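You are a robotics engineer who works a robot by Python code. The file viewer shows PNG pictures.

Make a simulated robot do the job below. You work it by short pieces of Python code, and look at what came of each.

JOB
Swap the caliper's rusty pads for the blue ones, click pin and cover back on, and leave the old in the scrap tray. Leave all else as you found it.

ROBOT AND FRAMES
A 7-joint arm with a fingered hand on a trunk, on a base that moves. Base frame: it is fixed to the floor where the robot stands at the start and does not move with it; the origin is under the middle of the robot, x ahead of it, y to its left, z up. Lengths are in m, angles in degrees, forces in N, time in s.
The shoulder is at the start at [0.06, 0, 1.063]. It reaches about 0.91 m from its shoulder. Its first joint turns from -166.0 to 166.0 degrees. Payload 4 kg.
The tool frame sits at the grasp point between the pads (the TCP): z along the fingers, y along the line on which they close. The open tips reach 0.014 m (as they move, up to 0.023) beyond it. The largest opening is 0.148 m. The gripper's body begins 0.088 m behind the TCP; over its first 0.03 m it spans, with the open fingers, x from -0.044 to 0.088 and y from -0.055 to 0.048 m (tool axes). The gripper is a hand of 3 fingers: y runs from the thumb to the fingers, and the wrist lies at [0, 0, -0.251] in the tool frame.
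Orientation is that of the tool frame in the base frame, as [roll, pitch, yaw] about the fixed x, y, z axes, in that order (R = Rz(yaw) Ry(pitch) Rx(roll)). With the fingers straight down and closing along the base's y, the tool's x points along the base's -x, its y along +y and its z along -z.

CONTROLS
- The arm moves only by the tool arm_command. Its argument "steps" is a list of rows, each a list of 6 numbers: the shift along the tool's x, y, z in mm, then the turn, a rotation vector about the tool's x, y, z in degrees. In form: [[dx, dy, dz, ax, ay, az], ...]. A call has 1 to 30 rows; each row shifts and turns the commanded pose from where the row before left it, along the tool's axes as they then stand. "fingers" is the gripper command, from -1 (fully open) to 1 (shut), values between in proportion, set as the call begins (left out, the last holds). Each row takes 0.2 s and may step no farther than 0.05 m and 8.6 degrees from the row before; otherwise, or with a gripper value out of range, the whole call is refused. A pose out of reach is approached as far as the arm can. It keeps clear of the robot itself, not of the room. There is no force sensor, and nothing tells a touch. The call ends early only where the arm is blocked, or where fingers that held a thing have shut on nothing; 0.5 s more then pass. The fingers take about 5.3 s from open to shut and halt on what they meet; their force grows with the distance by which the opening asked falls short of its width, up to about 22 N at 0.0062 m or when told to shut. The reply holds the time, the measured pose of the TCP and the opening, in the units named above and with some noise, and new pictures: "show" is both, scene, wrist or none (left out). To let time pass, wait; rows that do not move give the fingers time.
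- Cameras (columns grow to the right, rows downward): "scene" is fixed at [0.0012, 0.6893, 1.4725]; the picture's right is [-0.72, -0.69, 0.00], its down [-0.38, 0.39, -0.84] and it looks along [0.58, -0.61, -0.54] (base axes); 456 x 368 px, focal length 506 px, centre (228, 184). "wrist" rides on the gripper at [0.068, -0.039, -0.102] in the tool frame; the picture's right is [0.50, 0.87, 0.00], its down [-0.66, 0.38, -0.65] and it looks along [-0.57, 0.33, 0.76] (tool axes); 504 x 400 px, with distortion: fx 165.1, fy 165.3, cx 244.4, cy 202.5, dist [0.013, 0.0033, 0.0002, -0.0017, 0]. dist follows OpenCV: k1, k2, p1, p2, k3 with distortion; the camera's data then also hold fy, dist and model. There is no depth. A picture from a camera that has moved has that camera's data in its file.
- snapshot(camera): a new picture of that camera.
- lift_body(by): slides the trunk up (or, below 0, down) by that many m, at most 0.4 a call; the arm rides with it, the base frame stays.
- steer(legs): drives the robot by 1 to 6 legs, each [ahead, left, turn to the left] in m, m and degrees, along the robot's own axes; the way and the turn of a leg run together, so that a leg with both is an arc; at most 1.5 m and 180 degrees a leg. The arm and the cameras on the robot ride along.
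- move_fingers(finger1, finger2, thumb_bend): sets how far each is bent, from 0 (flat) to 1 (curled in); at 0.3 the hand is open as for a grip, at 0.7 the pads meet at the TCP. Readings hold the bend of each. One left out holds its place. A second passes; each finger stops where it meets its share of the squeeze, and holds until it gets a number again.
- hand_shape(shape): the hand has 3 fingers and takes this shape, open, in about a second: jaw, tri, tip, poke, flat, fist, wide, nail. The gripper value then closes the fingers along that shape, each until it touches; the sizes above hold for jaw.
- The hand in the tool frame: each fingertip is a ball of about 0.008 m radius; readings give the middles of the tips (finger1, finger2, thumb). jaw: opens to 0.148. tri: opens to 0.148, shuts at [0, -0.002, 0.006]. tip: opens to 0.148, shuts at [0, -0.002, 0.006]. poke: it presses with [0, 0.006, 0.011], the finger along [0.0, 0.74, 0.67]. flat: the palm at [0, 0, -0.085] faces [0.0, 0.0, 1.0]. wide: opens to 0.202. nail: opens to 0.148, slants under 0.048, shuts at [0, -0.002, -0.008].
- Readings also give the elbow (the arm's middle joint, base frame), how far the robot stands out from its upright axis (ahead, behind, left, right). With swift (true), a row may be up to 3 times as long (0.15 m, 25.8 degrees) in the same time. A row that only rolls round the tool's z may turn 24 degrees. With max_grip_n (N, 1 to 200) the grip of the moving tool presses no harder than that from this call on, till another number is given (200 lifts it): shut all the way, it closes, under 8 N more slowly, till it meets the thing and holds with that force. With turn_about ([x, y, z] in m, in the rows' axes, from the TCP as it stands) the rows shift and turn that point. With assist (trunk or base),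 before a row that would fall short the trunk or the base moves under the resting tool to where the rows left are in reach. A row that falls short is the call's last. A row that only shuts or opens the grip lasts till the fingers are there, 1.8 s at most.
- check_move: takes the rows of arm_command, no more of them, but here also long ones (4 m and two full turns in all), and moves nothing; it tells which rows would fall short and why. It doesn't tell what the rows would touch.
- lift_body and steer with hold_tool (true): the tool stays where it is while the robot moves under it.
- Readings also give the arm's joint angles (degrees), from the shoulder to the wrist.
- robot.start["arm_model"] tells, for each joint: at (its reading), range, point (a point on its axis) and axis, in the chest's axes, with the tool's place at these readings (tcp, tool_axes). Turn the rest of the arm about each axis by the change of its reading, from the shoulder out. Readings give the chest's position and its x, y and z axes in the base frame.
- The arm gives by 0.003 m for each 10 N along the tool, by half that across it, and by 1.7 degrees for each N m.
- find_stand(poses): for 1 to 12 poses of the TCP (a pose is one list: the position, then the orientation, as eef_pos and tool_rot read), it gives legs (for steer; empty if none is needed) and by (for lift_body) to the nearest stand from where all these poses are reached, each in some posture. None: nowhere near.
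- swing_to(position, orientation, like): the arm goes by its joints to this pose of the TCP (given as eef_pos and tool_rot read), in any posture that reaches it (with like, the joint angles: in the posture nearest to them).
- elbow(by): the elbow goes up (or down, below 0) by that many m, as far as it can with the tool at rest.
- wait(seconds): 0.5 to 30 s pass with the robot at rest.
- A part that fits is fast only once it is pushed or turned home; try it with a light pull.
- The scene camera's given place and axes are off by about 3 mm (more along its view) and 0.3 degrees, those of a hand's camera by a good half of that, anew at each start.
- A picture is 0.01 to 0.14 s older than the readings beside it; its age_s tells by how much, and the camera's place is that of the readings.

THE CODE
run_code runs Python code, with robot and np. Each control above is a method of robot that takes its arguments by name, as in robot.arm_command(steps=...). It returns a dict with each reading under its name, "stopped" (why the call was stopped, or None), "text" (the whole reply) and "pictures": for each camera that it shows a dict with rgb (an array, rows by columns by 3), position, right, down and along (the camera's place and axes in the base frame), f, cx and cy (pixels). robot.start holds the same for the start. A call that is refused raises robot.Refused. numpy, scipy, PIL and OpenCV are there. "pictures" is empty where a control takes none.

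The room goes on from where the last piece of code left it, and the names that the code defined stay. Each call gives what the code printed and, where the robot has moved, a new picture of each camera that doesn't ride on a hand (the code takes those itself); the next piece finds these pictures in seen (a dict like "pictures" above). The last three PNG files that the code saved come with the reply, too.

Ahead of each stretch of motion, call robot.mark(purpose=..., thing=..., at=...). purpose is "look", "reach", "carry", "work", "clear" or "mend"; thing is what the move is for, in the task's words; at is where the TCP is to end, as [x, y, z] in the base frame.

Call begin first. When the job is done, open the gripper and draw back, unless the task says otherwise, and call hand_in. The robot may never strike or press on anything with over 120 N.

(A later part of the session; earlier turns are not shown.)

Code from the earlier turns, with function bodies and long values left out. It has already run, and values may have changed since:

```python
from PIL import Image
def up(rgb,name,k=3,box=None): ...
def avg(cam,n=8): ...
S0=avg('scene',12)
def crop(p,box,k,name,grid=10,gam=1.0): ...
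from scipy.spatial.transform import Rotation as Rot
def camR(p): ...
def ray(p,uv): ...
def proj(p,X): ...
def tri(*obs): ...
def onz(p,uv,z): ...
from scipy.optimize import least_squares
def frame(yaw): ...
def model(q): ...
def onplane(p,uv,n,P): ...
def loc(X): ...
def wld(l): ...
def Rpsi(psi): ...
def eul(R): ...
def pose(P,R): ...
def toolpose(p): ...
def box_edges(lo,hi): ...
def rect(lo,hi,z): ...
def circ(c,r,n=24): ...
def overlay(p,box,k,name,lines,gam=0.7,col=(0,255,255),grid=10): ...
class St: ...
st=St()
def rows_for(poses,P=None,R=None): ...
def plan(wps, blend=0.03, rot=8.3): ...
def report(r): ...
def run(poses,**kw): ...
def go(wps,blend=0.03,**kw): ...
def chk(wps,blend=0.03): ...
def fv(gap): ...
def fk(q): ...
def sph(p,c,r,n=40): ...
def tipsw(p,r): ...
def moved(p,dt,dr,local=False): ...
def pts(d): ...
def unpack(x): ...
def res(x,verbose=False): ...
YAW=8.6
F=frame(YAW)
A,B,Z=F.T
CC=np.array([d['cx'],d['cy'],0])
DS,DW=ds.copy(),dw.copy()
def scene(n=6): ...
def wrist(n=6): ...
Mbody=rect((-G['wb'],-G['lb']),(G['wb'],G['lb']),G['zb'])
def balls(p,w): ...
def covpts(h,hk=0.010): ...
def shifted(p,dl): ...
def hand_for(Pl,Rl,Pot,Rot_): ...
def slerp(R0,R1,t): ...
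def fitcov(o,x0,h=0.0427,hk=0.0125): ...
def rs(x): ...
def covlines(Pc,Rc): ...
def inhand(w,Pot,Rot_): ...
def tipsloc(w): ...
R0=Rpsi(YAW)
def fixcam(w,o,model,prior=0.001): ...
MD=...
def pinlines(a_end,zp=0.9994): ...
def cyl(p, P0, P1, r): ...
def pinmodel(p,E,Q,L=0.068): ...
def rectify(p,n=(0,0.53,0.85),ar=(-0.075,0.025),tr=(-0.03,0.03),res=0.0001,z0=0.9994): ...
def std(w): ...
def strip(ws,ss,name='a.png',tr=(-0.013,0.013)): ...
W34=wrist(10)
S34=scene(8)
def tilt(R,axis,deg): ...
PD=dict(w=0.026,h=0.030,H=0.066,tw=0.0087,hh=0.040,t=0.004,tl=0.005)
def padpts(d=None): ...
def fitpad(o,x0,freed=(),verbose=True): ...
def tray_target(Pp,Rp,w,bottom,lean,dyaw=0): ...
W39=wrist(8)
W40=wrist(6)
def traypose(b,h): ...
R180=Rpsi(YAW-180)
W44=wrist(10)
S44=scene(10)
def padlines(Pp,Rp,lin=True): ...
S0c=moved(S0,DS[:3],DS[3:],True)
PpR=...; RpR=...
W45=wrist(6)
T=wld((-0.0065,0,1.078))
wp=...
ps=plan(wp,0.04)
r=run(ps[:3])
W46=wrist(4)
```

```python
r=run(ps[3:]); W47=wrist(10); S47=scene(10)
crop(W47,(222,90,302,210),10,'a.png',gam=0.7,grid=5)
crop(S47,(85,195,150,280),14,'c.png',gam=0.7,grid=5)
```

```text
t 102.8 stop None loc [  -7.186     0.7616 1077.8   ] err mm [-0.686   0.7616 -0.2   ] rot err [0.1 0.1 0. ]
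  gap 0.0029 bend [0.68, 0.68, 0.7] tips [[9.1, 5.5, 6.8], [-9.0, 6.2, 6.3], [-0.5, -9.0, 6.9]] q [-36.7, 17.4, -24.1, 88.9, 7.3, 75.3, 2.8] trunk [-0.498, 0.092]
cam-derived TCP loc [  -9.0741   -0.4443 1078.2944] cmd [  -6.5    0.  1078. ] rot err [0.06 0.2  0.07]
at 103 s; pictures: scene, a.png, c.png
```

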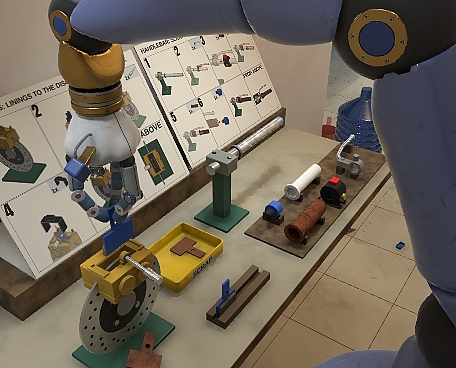

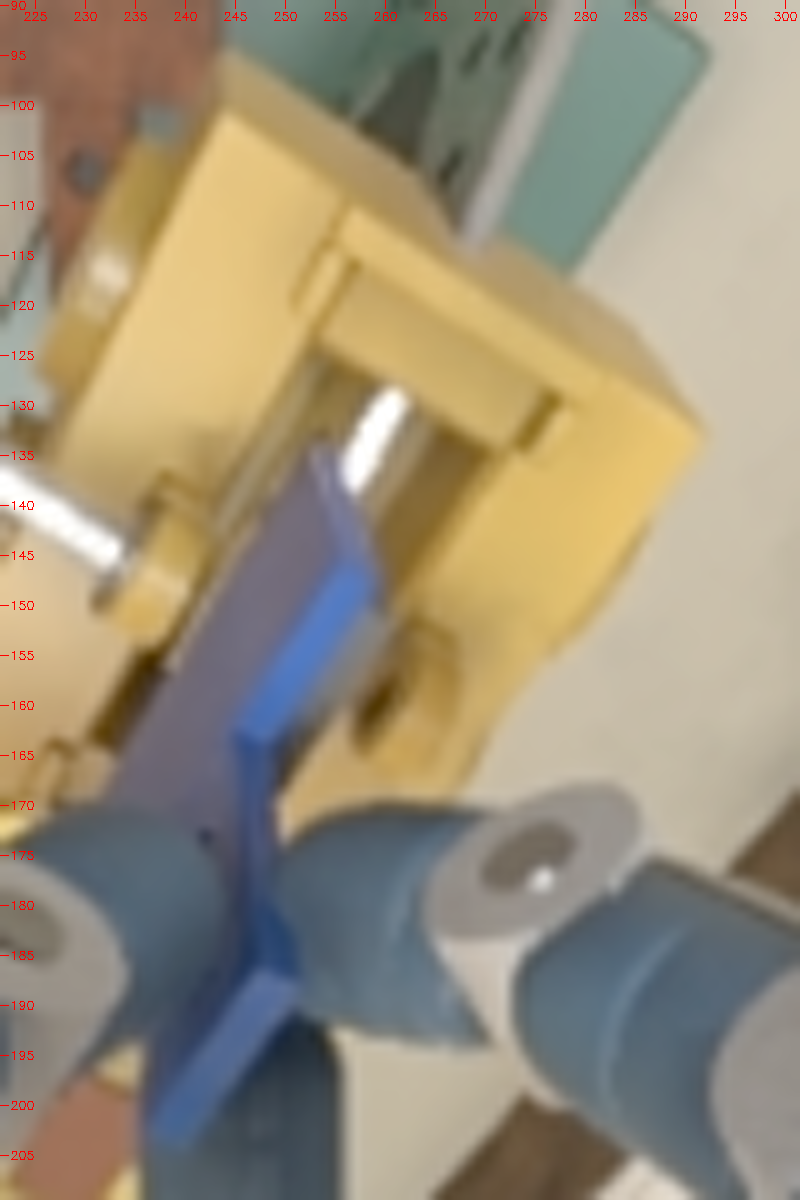

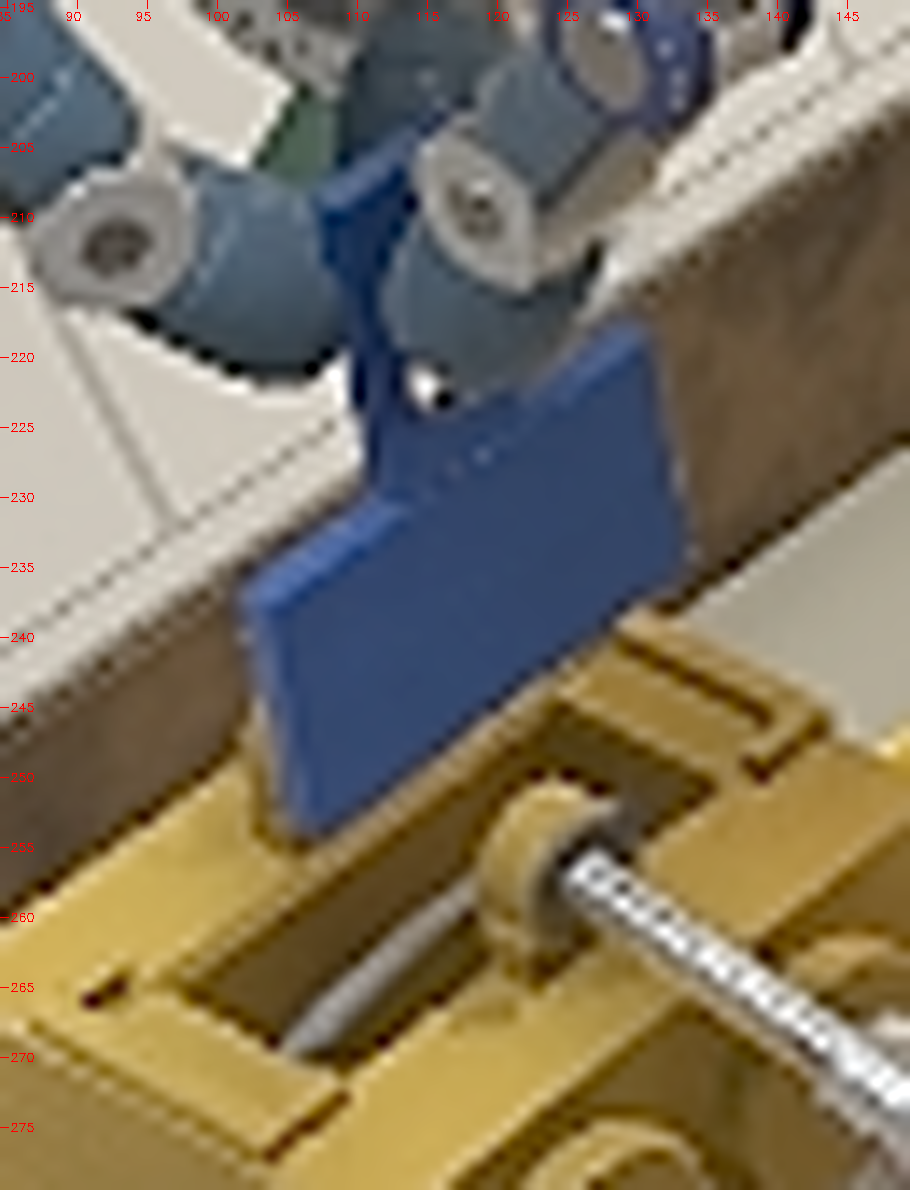

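```python
W47c=fixcam(W47,dict(bFL=(244.2,100.3),bBL=(292.3,132.7),gBL=(292.7,95)),MD,0.001)
W39c=fixcam(W39,dict(bFL=(217.5,89),bBL=(278.7,129.8),gBL=(285.3,88.7),bFR=(186.5,166)),MD,0.001)
for n,w,us in [('47',W47c,[(253,124.3),(271.7,135.3),(230.2,163.3)]),('39',W39c,[(231,118),(255,131.7)]),('S',S47,[(108,271.7),(96.5,264.5),(136,250.7),(124.5,244.3)])]:
    print(n,[(loc(onz(w,u,0.9893))*1000).round(1)[:2] for u in us])
for n,w,us in [('47',W47c,[(260,128),(263.3,129.8)]),('39',W39c,[(240,123.5),(244,126),(226,150.5),(229.7,152.5)])]:
    print('disc',n,[(loc(onz(w,u,0.982))*1000).round(1)[:2] for u in us])
print('disc top from scene',[loc(onplane(S47,u,A,CC)).round(4) for u in [(106,268.5),(112,263),(118,258.7)]])
def fitpad2(w,ow,s,os,ztop,x0=None):
    def rs(x):
        R=Rot.from_rotvec(x[3:6]).as_matrix()@R00; m=padpts()
        e1=(proj(w,[wld(x[:3]+R@np.array(m[k])) for k in ow])-np.array(list(ow.values()))).ravel()/0.35
        e2=(proj(s,[wld(x[:3]+R@np.array(m[k])) for k in os])+x[6:8]-np.array(list(os.values()))).ravel()/0.35
        pt=w['R'].T@(wld(x[:3])-w['P'])
        return np.concatenate([e1,e2,x[6:8]/0.6,[(pt[2]-ztop)/0.001]])
    R00=np.eye(3) if x0 is None else x0
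    so=least_squares(rs,list(loc(w['P']))+[0,0,0,0,0],x_scale='jac'); x=so.x; R=Rot.from_rotvec(x[3:6]).as_matrix()@R00
    print('top',(x[:3]*1000).round(1),'rot',np.degrees(x[3:6]).round(1),'bottom',((x[:3]+R@[0,0,-PD['H']])*1000).round(1),'in tool',(w['R'].T@(wld(x[:3])-w['P'])*1000).round(1),'sc off',x[6:].round(1)); print('  res',(so.fun*0.35).round(1))
    return x[:3],R
Pp,Rp=fitpad2(W47c,dict(tL=(247.7,186),tLi=(252,188.5),tR=(236.3,202.3),tRi=(240.5,204.7),TL=(255.8,145.3),TLi=(259.7,147.8),rL=(245,162),BL=(253,132.5)),S47,dict(tL=(108.7,210),tLi=(106.8,208.7),TL=(103.7,238.5),TLi=(101.5,237),TR=(131,218),TRi=(129,216.8),BL=(107.3,254.8),BR=(134,234.3),rL=(113,231.5)),-0.0058)
Mwin=rect((-0.013,-0.027),(0.013,0.027),0.9893)
overlay(W47c,(222,110,285,210),12,'a.png',padlines(Pp,Rp)+[wld(m) for m in Mwin+Mbody],gam=0.7,grid=5)
```

```text
shift [1.05 0.92 0.19] TCP [  -8.     0.5 1078.5] res [ 0.2  0.1 -0.1  0.2  0.1 -0.5]
shift [0.87 0.54 1.84] TCP [  17.1    0.2 1047.7] res [-0.2 -0.1  0.  -0.2  0.  -0.5  0.4  0.9]
47 [array([-11.8,  26. ]), array([12.8, 26.8]), array([-12.2, -28.1])]
39 [array([-11.9,  27. ]), array([13. , 27.9])]
S [array([-12.5,  28.2]), array([11.6, 27.1]), array([-13.4, -26.5]), array([ 10.6, -27.4])]
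disc 47 [array([-1.4, 25.1]), array([ 2.9, 25.3])]
disc 39 [array([-1.8, 25.2]), array([ 2.6, 25.2]), array([-1.7, -5.6]), array([ 2.7, -5.6])]
disc top from scene [array([-0.    ,  0.0211,  0.9833]), array([-0.    ,  0.0092,  0.9849]), array([-0.    , -0.0026,  0.9844])]
top [ -10.3    0.8 1084.2] rot [-0.7  2.3  0.7] bottom [ -12.9   -0.1 1019.3] in tool [ 0.3 -2.3 -5.8] sc off [0.6 0.3]
  res [-0.1 -0.   0.3 -0.4 -0.4  0.4 -0.1 -0.2 -0.2  0.1  0.  -0.2  0.4  0.1 -0.1  0.4 -0.1 -0.4 -0.3 -0.   0.1 -0.5  0.2  0.  -0.   0.1 -0.1  0.4  0.2
  0.2 -0.1  0.4  0.  -0.3  0.3  0.2  0. ]
at 103 s; pictures: a.png
```

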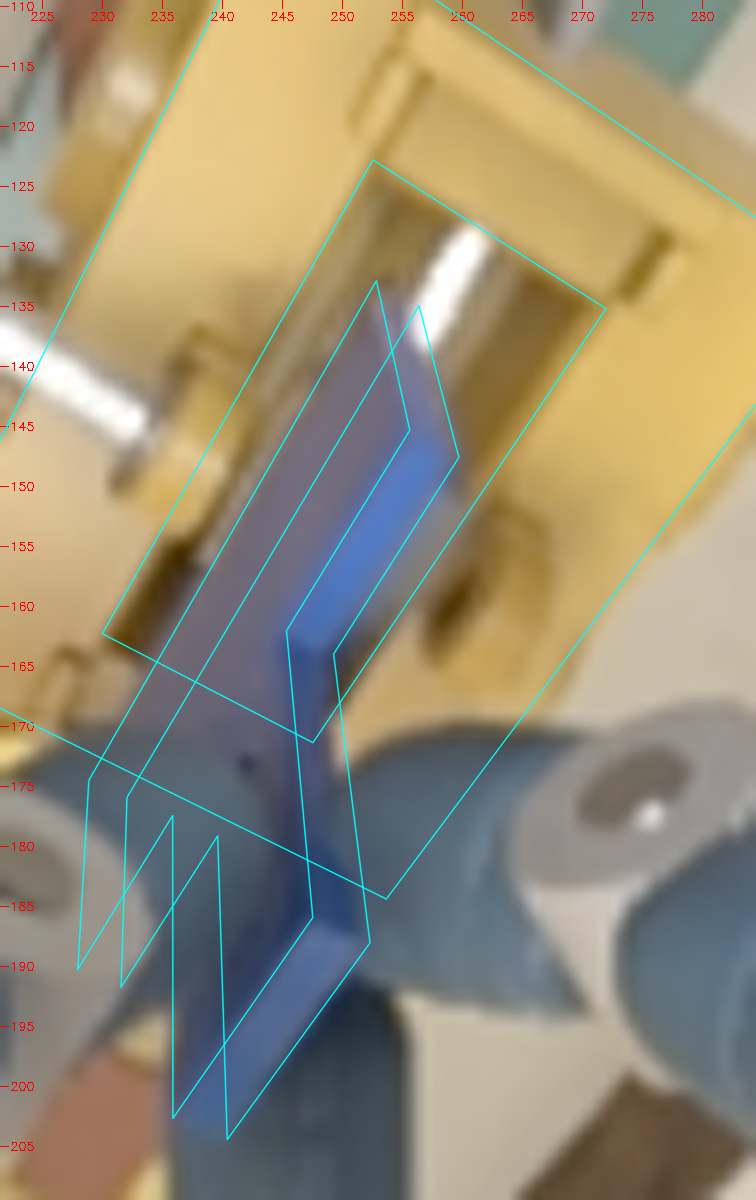

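```python
def correct(w,Pp,Rp,Pd,Rd):
    # command that takes the held part from (Pp,Rp) to (Pd,Rd), local frame
    dR=F@Rd@Rp.T@F.T
    Pn=wld(Pd)+dR@(w['P']-wld(Pp))
    return st.P+(Pn-w['P']),dR@st.R
T,RT=correct(W47c,Pp,Rp,(-0.0105,-0.0002,0.9915+0.065),np.eye(3))
robot.mark(purpose='carry',thing='first blue pad',at=T.tolist())
r=go([(T+Z*0.02,RT,0.006,0.003),(T,RT,0.006)])
W48=wrist(10); S48=scene(10)
Ppt=W47c['R'].T@(wld(Pp)-W47c['P']); Rpt=W47c['R'].T@F@Rp
overlay(W48,(222,95,305,210),10,'a.png',[],gam=0.7,grid=5)
crop(S48,(85,205,150,290),14,'c.png',gam=0.7,grid=5)
```

```text
t 104.3 stop None loc [  -8.7198   -0.0178 1049.4   ] err mm [-2.2924  0.9349 -0.9476] rot err [-0.26  0.08 -0.09]
  gap 0.0029 bend [0.68, 0.68, 0.7] tips [[9.1, 5.5, 6.8], [-9.0, 6.2, 6.3], [-0.5, -9.0, 6.9]] q [-37.1, 16.5, -23.8, 95.1, 7.4, 67.6, 3.4] trunk [-0.498, 0.092]
cam-derived TCP loc [ -10.1405    0.2423 1049.7133] cmd [  -6.4274   -0.9528 1050.3476] rot err [-0.21  0.09 -0.06]
at 104 s; pictures: scene, a.png, c.png
```

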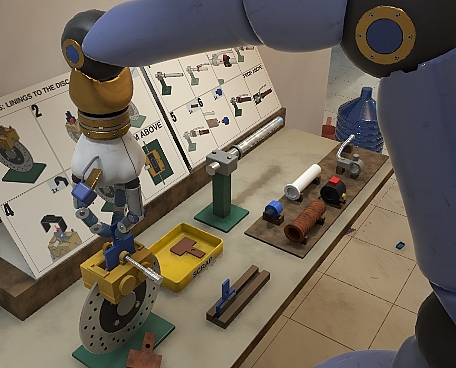

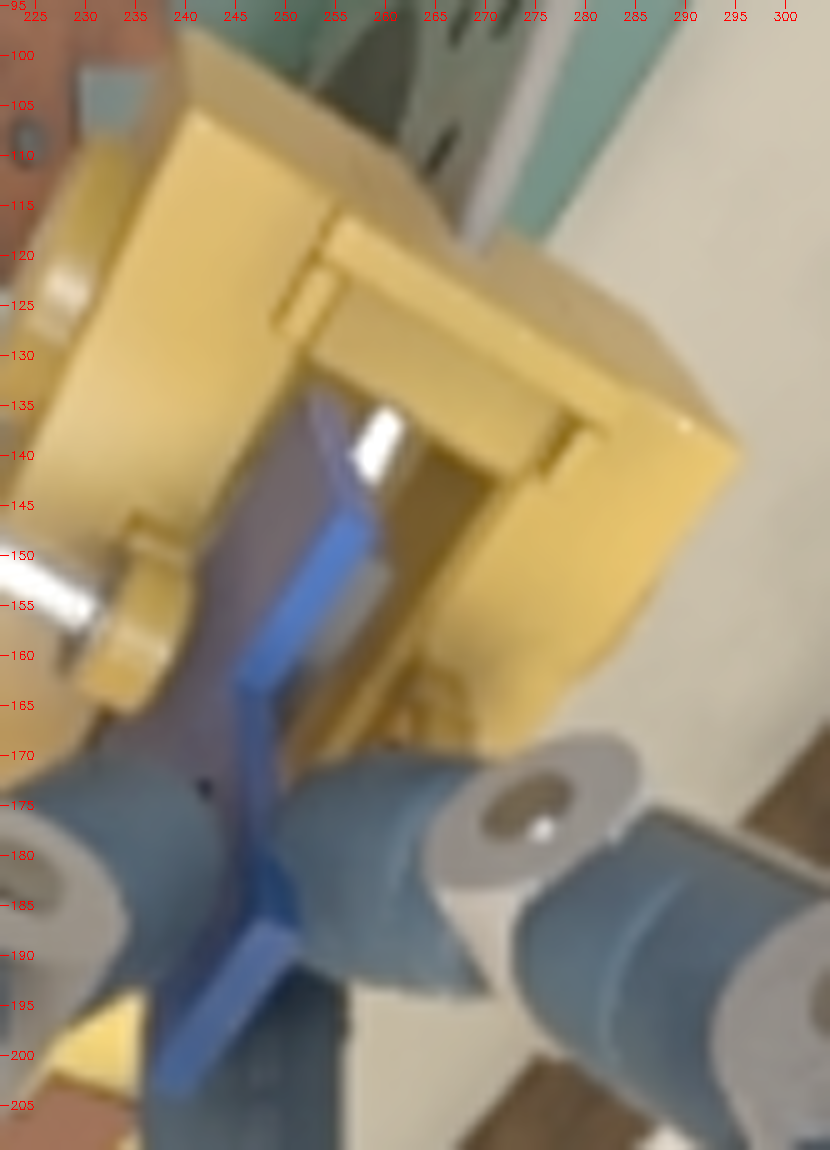

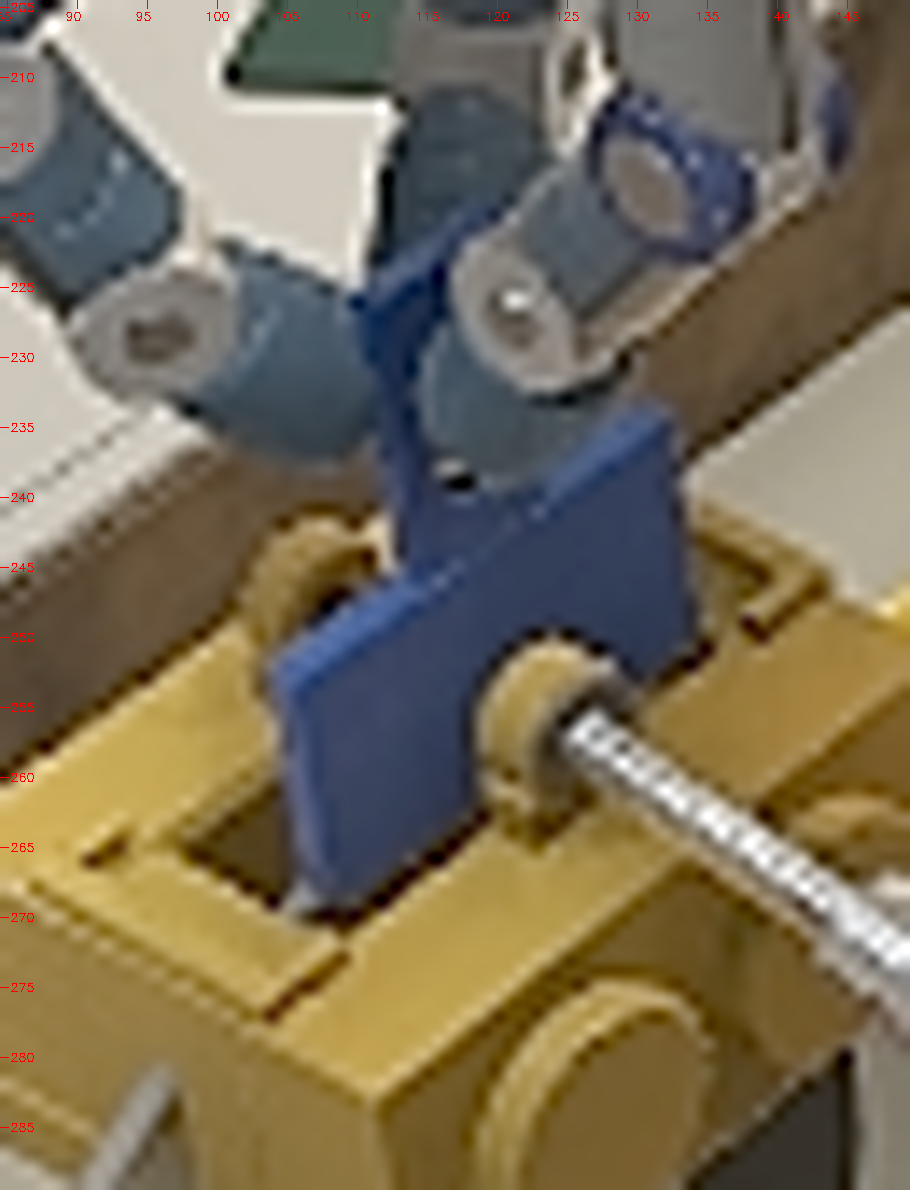

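```python
MD.update(wFL=(-0.0119,0.0266,0.9893),wBL=(0.0129,0.0273,0.9893))
W48c=fixcam(W48,dict(bFL=(241,105),bBL=(296,139.5),wFL=(252.3,129.8),wBL=(273.7,143)),MD,0.001)
Pp,Rp=inhand(W48c,Ppt,Rpt)
for k in ('BL','BR','tL'): print(k,((Pp+Rp@np.array(padpts()[k]))*1000).round(1))
print([(loc(onz(S48,u,0.991))*1000).round(1) for u in [(108.7,269.3),(134.3,249.7)]])
overlay(W48c,(222,115,285,210),12,'a.png',padlines(Pp,Rp)+[wld(m) for m in rect((-0.012,-0.0275),(0.0129,0.027),0.9893)],gam=0.7,grid=5)
```

```text
shift [ 1.97 -0.6   0.55] TCP [  -8.2   -0.4 1050.3] res [ 0.3 -0.1  0.2 -0.1 -0.2  0.9 -0.1 -0.6]
BL [-10.5  25.6 990.8]
BR [-10.7 -26.4 991.1]
tL [ -10.7    8.9 1055.9]
[array([-11.2,  25.4, 991. ]), array([-11.4, -25.4, 991. ])]
at 104 s; pictures: a.png
```

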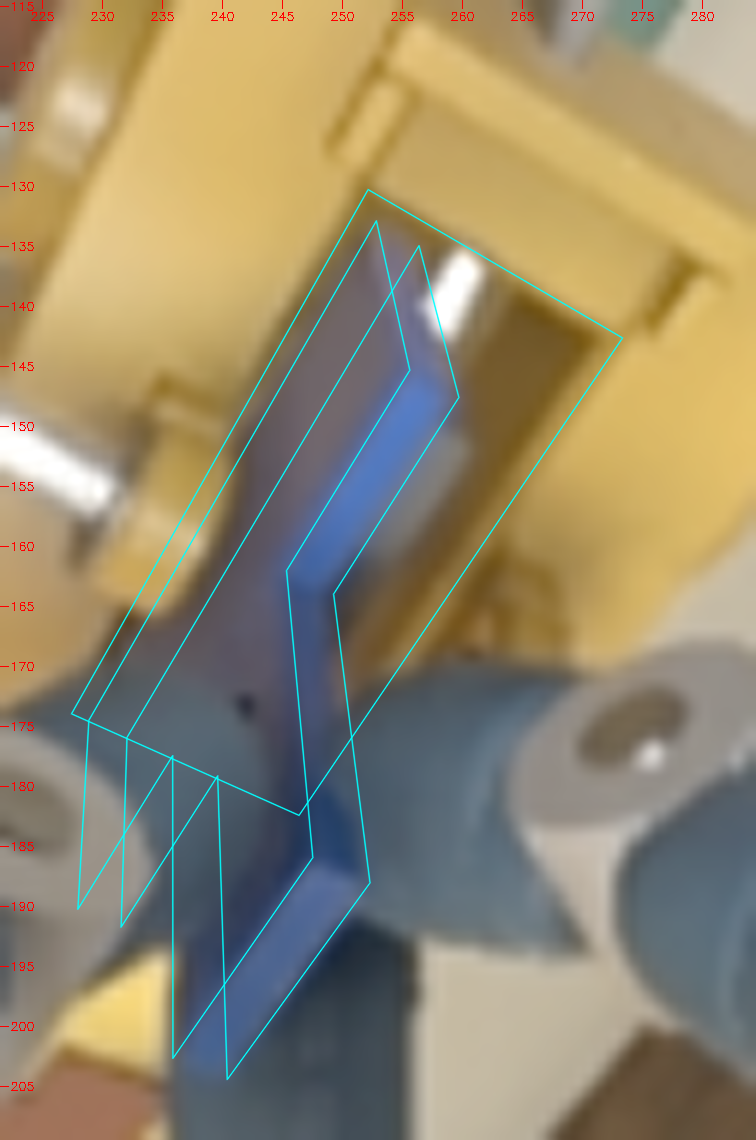

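```python
P=st.P.copy(); T=P-Z*0.0255-A*0.0009
robot.mark(purpose='carry',thing='first blue pad',at=T.tolist())
r=run([(P-Z*0.002,RT),(P-Z*0.004-A*0.0003,RT),(P-Z*0.006-A*0.0009,RT),(P-Z*0.009-A*0.0009,RT),(P-Z*0.012-A*0.0009,RT),(P-Z*0.015-A*0.0009,RT)])
W49=wrist(8); S49=scene(8)
Image.fromarray(np.hstack([crop(w,(222,110,290,210),8,'a.png',gam=0.7) for w in (W48,W49)])).save('a.png')
crop(S49,(85,205,170,290),11,'c.png',gam=0.7,grid=5)
```

```text
t 105.9 stop None loc [  -8.7555   -0.9227 1034.3   ] err mm [-1.4281  0.0301 -1.0476] rot err [-0.26  0.08 -0.09]
  gap 0.0029 bend [0.68, 0.68, 0.7] tips [[9.1, 5.5, 6.8], [-9.0, 6.2, 6.3], [-0.5, -9.0, 6.9]] q [-36.8, 17.2, -23.6, 96.8, 7.8, 65.3, 3.1] trunk [-0.498, 0.092]
cam-derived TCP loc [  -8.9721   -1.2888 1036.0286] cmd [  -7.3274   -0.9528 1035.3476] rot err [-0.2   0.07 -0.12]
at 106 s; pictures: scene, a.png, c.png
```

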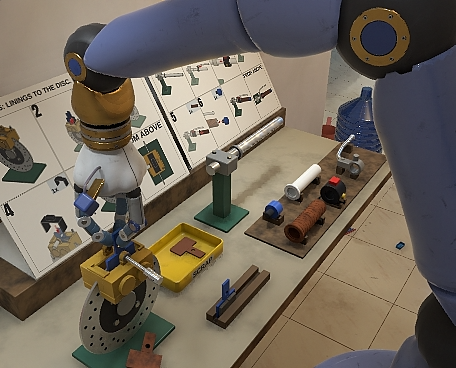

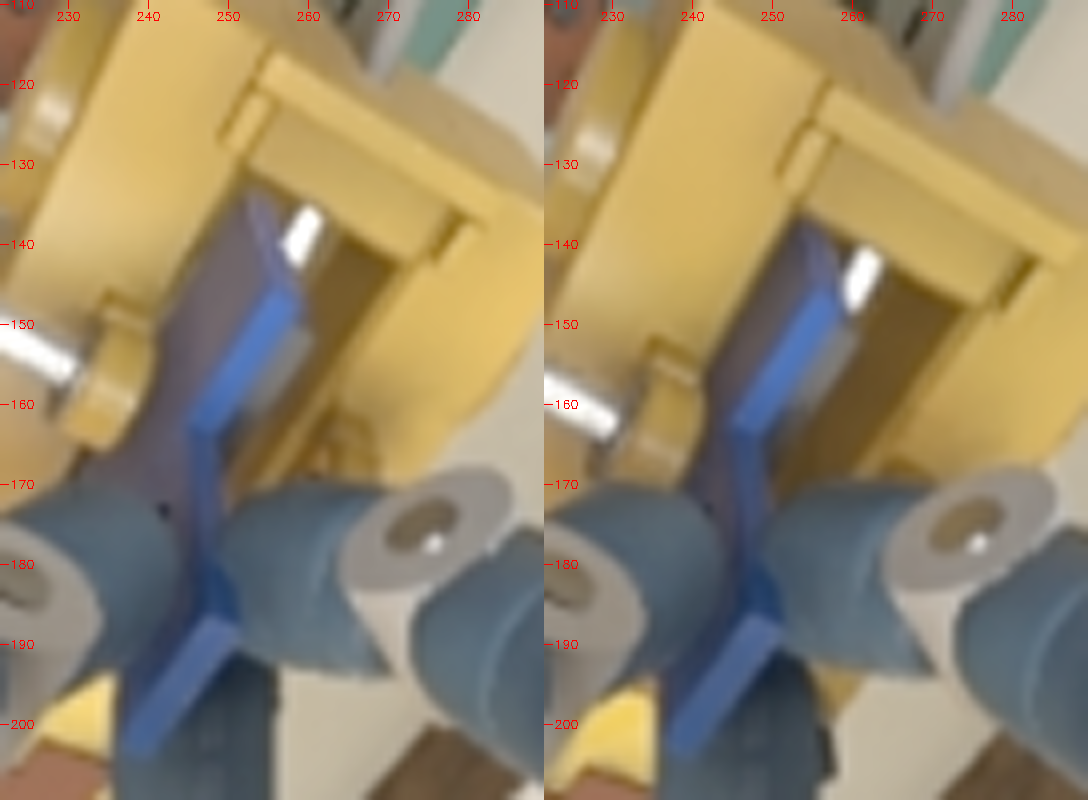

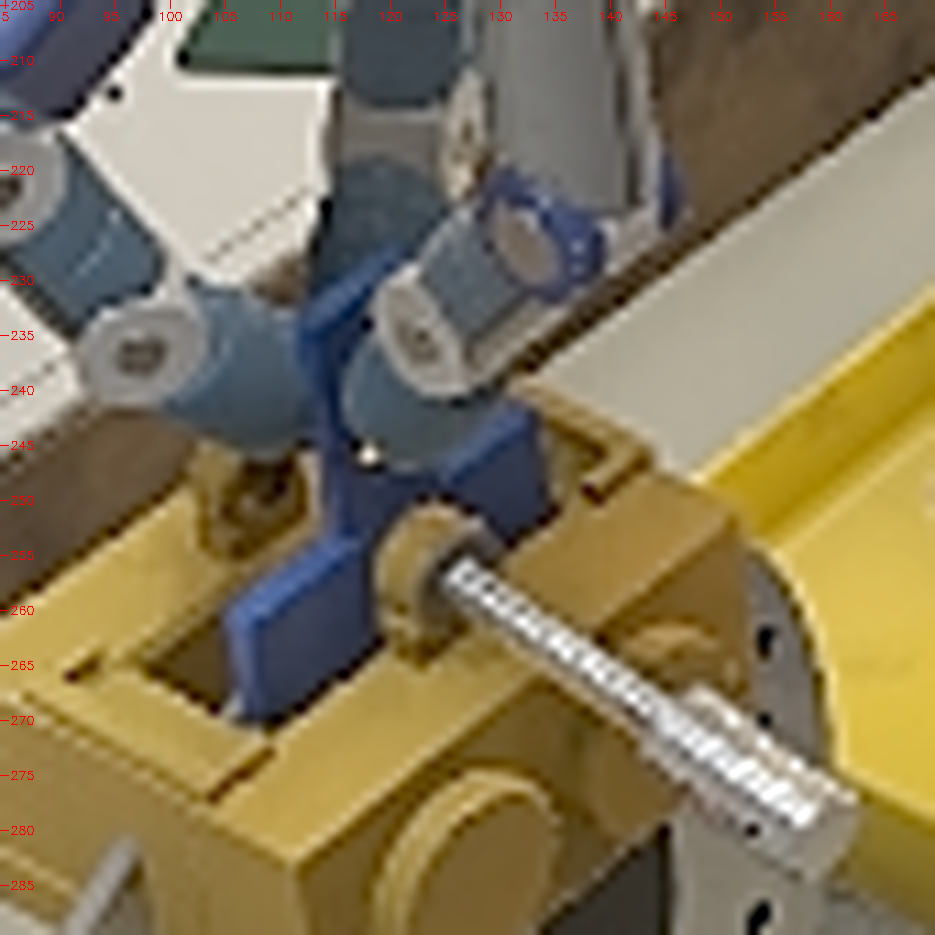

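```python
r=go([(T,RT,0.004)])
robot.mark(purpose='clear',thing='first blue pad',at=(T+Z*0.03).tolist())
r=robot.move_fingers(finger1=0.64,finger2=0.64,thumb_bend=0.62); st.last=r; report(r)
W50=wrist(8); S50=scene(8)
Image.fromarray(np.hstack([crop(w,(222,110,290,210),8,'a.png',gam=0.7) for w in (W34,W50)])).save('a.png')
Image.fromarray(np.hstack([crop(w,(90,215,165,290),8,'c.png',gam=0.7) for w in (S34,S50)])).save('c.png')
```

```text
t 106.9 stop None loc [  -8.3932    0.135  1025.    ] err mm [-1.0659  1.0878  0.1524] rot err [-0.26  0.08 -0.09]
  gap 0.0029 bend [0.68, 0.68, 0.7] tips [[9.1, 5.5, 6.8], [-9.0, 6.2, 6.3], [-0.5, -9.0, 6.9]] q [-36.7, 17.6, -23.4, 97.9, 8.0, 63.8, 2.9] trunk [-0.498, 0.092]
t 108.2 stop None loc [  -8.2944    0.1201 1025.4   ] err mm [-0.967   1.0729  0.5524] rot err [-0.26 -0.02 -0.09]
  gap 0.0179 bend [0.64, 0.64, 0.64] tips [[16.6, 10.5, 7.0], [-16.1, 10.0, 6.1], [0.4, -18.6, 5.5]] q [-36.7, 17.6, -23.4, 97.9, 8.0, 63.8, 2.9] trunk [-0.498, 0.092]
cam-derived TCP loc [  -8.76     -1.2384 1024.6705] cmd [  -7.3274   -0.9528 1024.8476] rot err [-0.07  0.07 -0.17]
at 108 s; pictures: scene, a.png, c.png
```

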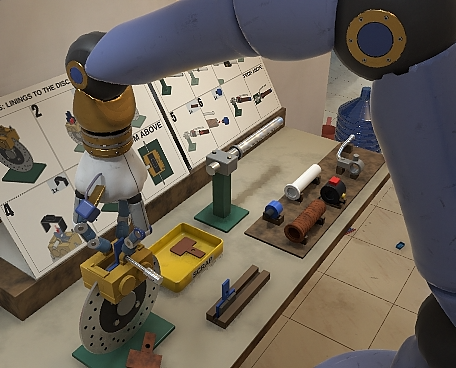

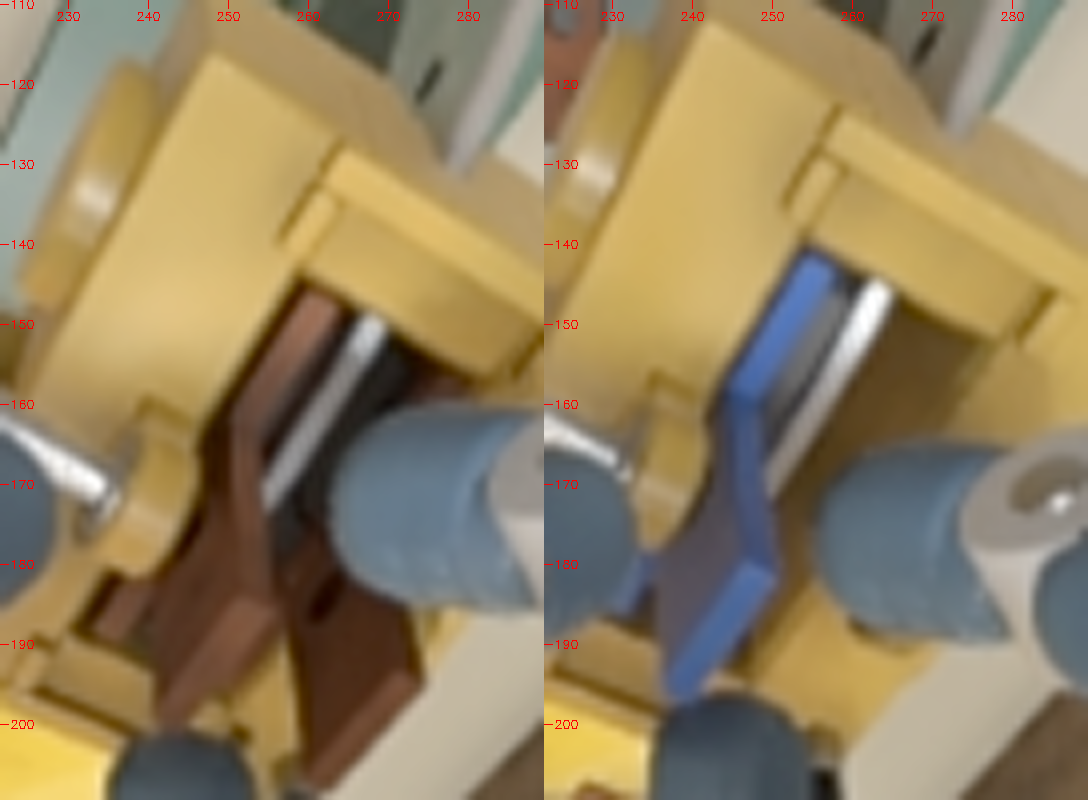

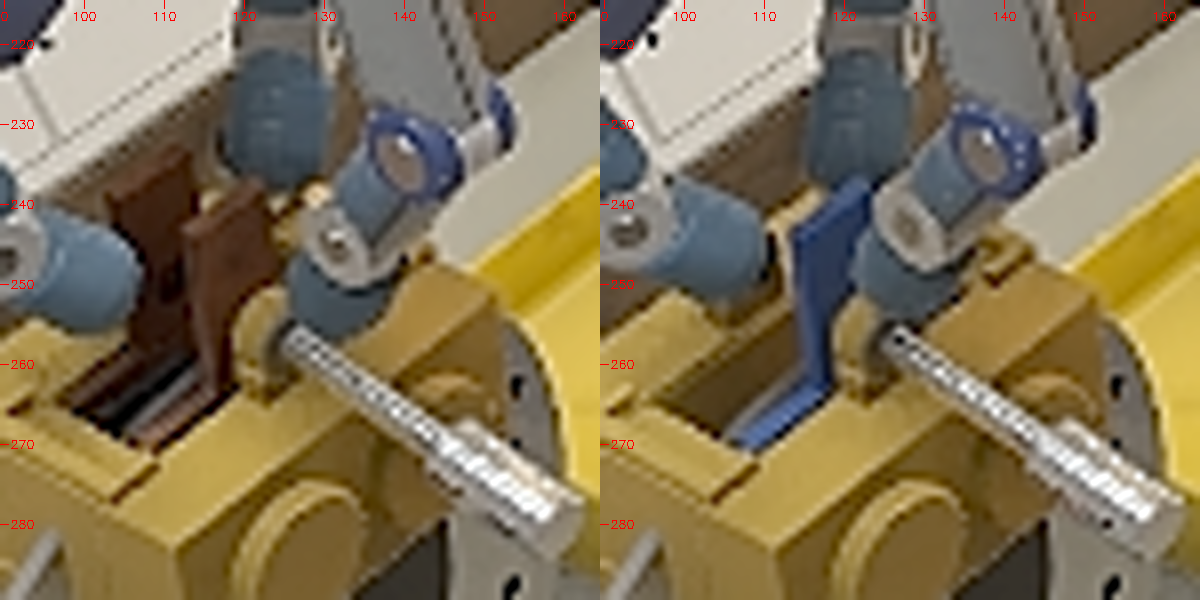

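```python
T=wld((-0.0805,-0.1503,0.893))
robot.mark(purpose='reach',thing='second blue pad',at=T.tolist())
wp=[(st.P+Z*0.035,R0,0.01,0.012),(wld((-0.065,-0.145,1.05)),R0,0.03,0.05),(T+Z*0.03,R0,0.03,0.01),(T,R0,0.012)]
r=go(wp)
r=robot.move_fingers(finger1=0.695,finger2=0.695,thumb_bend=0.62); st.last=r; report(r)
W51=wrist(10); S51=scene(6)
overlay(W51,(210,110,275,200),13,'a.png',padlines(np.array([-0.0856,-0.1503,0.8705]),frame(180)),gam=0.7,grid=5)
crop(W51,(210,110,275,200),13,'b.png',gam=0.7,grid=5)
up(W51['rgb'],'w.png',2)
```

```text
t 111.8 stop None loc [ -82.5178 -150.2718  894.1   ] err mm [-2.0178  0.0282  1.1   ] rot err [ 0.1 -0.1 -0. ]
  gap 0.0215 bend [0.64, 0.64, 0.62] tips [[16.6, 10.5, 7.0], [-17.3, 9.6, 5.8], [0.5, -22.9, 6.6]] q [-20.5, 21.1, -27.5, 121.1, 14.8, 40.9, -25.7] trunk [-0.498, 0.092]
t 112.9 stop None loc [ -82.6466 -150.4546  894.4   ] err mm [-2.1466 -0.1546  1.4   ] rot err [ 0.1 -0.1 -0. ]
  gap 0.015 bend [0.68, 0.68, 0.62] tips [[9.4, 5.0, 6.4], [-10.0, 5.9, 6.0], [0.5, -22.9, 6.6]] q [-20.5, 21.0, -27.5, 121.1, 14.7, 40.9, -25.7] trunk [-0.498, 0.092]
cam-derived TCP loc [ -83.428  -150.2669  894.1005] cmd [ -80.5 -150.3  893. ] rot err [ 0.05 -0.09  0.06]
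at 113 s; pictures: scene, a.png, b.png, w.png
```

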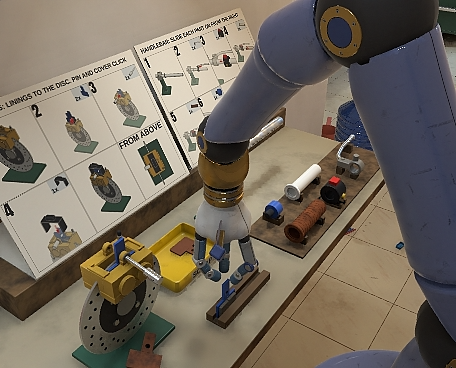

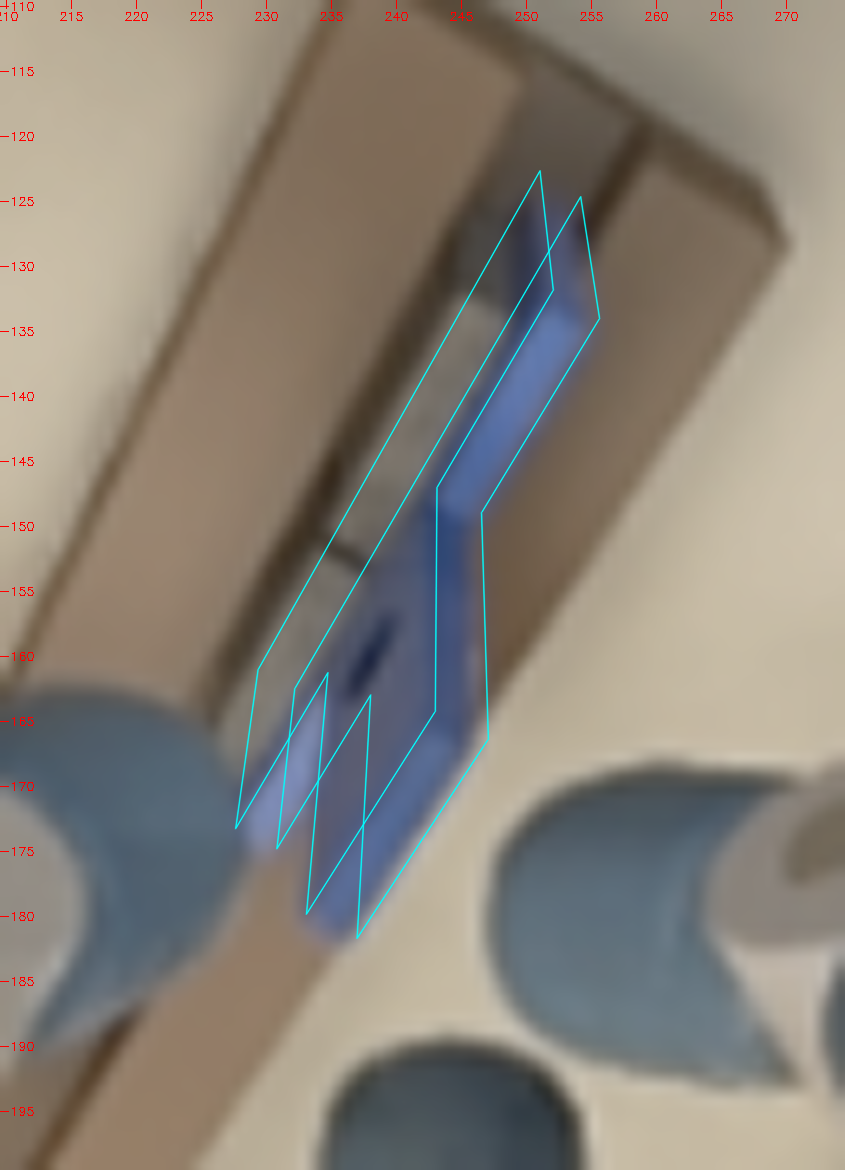

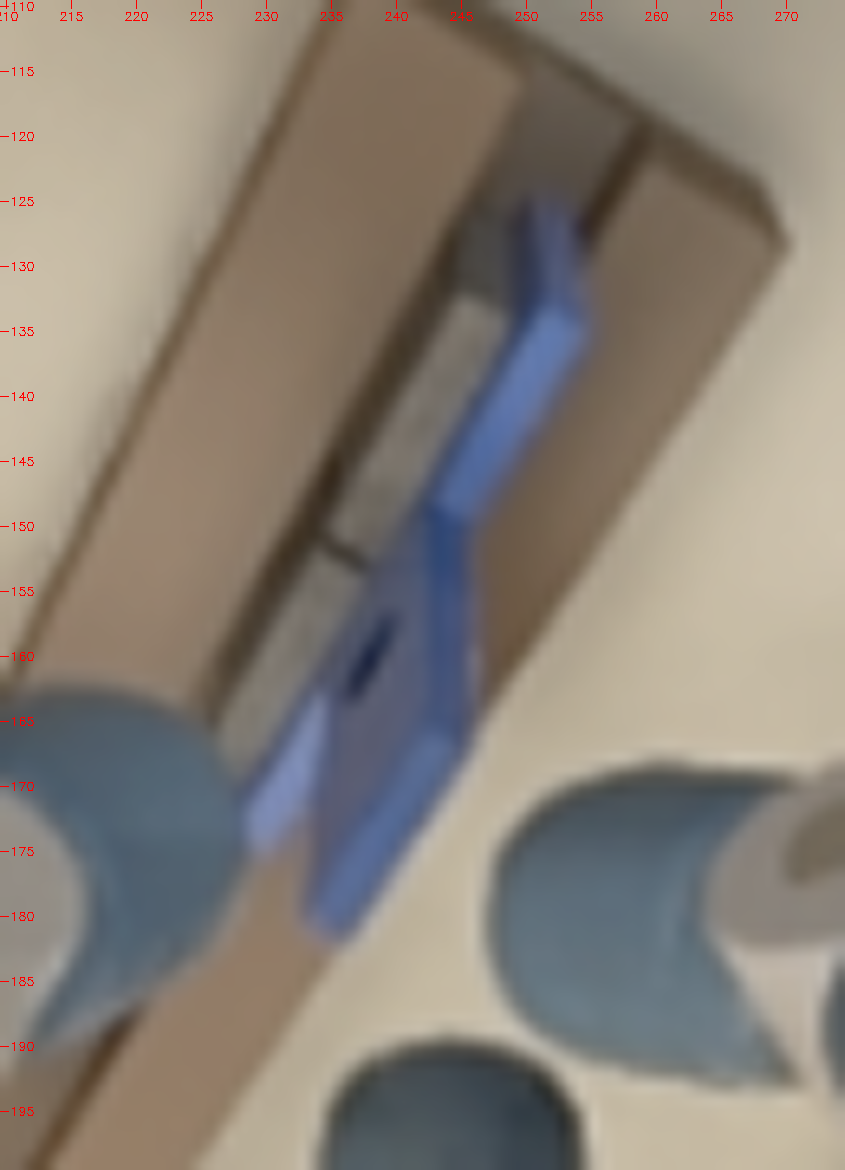

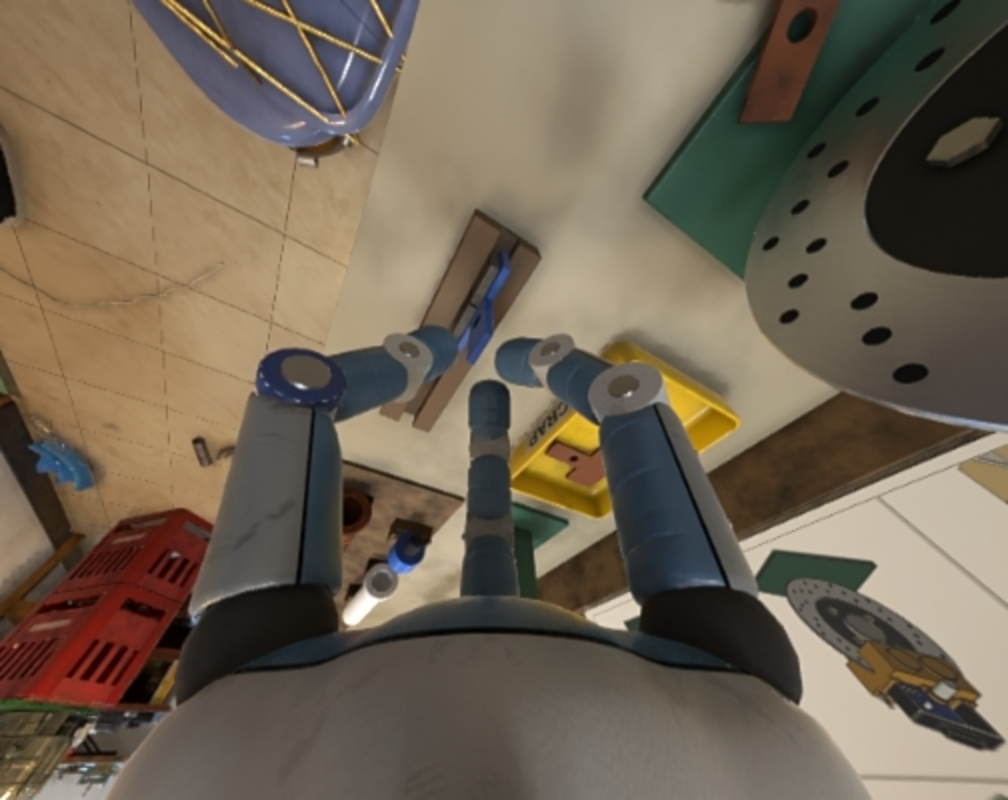

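```python
T=st.P+F@np.array([-0.0002,-0.0012,-0.0266])
robot.mark(purpose='reach',thing='second blue pad',at=T.tolist())
r=go([(T+Z*0.005+A*0.001,R0,0.008,0.003),(T,R0,0.003)])
W52=wrist(6)
Image.fromarray(np.hstack([crop(w,(205,125,280,215),8,'a.png',gam=0.6) for w in (W40,W52)])).save('a.png')
```

```text
t 114.6 stop None loc [ -81.6636 -151.3112  866.6   ] err mm [-0.9636  0.1888  0.2   ] rot err [ 0.2 -0.1 -0. ]
  gap 0.0139 bend [0.69, 0.69, 0.62] tips [[8.5, 5.3, 5.7], [-9.2, 5.8, 6.1], [0.5, -22.9, 6.6]] q [-18.4, 24.5, -25.4, 122.0, 17.4, 36.9, -28.1] trunk [-0.498, 0.092]
cam-derived TCP loc [ -82.8023 -151.5628  867.0914] cmd [ -80.7 -151.5  866.4] rot err [ 0.11 -0.03  0.09]
at 115 s; pictures: scene, a.png
```

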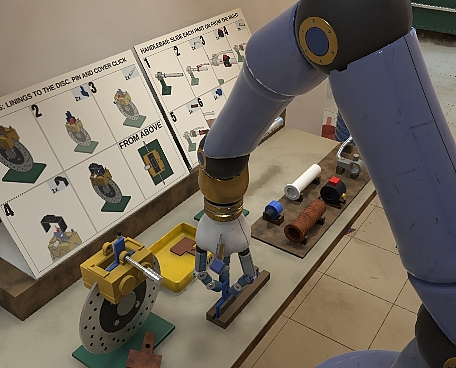

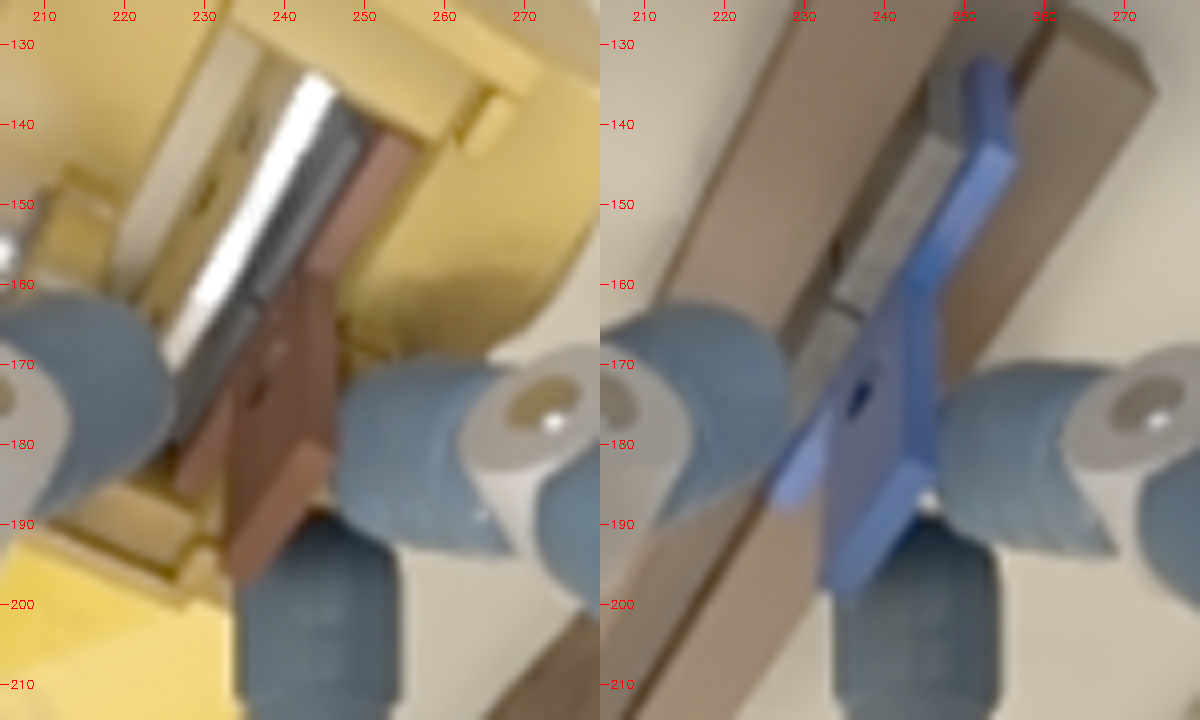

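```python
r=robot.move_fingers(thumb_bend=0.70); st.last=r; report(r)
T=wld((0.012,0,1.079))
robot.mark(purpose='carry',thing='second blue pad',at=T.tolist())
wp=[(st.P+Z*0.03,R0,0.008,0.01),(wld((-0.07,-0.15,1.0)),R0,0.025),(wld((0.005,-0.11,1.098)),R0,0.025),(wld((0.012,-0.005,1.093)),R0,0.022,0.008),(T,R0,0.008)]
ps=plan(wp,0.04); print(len(ps))
r=run([(st.P,st.R)]+ps); W53=wrist(10); S53=scene(10)
crop(W53,(212,85,292,210),10,'a.png',gam=0.7,grid=5)
crop(S53,(75,190,140,275),14,'c.png',gam=0.7,grid=5)
```

```text
t 115.8 stop None loc [ -81.6636 -151.3112  866.6   ] err mm [-0.9636  0.1888  0.2   ] rot err [ 0.1 -0.1 -0. ]
  gap 0.0051 bend [0.69, 0.68, 0.69] tips [[8.1, 4.7, 6.6], [-9.2, 6.3, 6.1], [-0.2, -12.9, 6.7]] q [-18.4, 24.5, -25.4, 122.0, 17.4, 36.8, -28.1] trunk [-0.498, 0.092]
20
t 120.4 stop None loc [  10.3416   -0.3722 1079.7   ] err mm [-1.6584 -0.3722  0.7   ] rot err [ 0.1 -0.1 -0. ]
  gap 0.0029 bend [0.68, 0.69, 0.7] tips [[9.2, 6.4, 7.1], [-8.5, 5.6, 5.4], [-0.4, -10.4, 7.7]] q [-36.0, 20.6, -24.8, 84.2, 8.7, 76.9, 1.6] trunk [-0.498, 0.092]
cam-derived TCP loc [   9.3595   -0.7959 1077.8818] cmd [  12.    0. 1079.] rot err [ 0.02 -0.   -0.  ]
at 120 s; pictures: scene, a.png, c.png
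```

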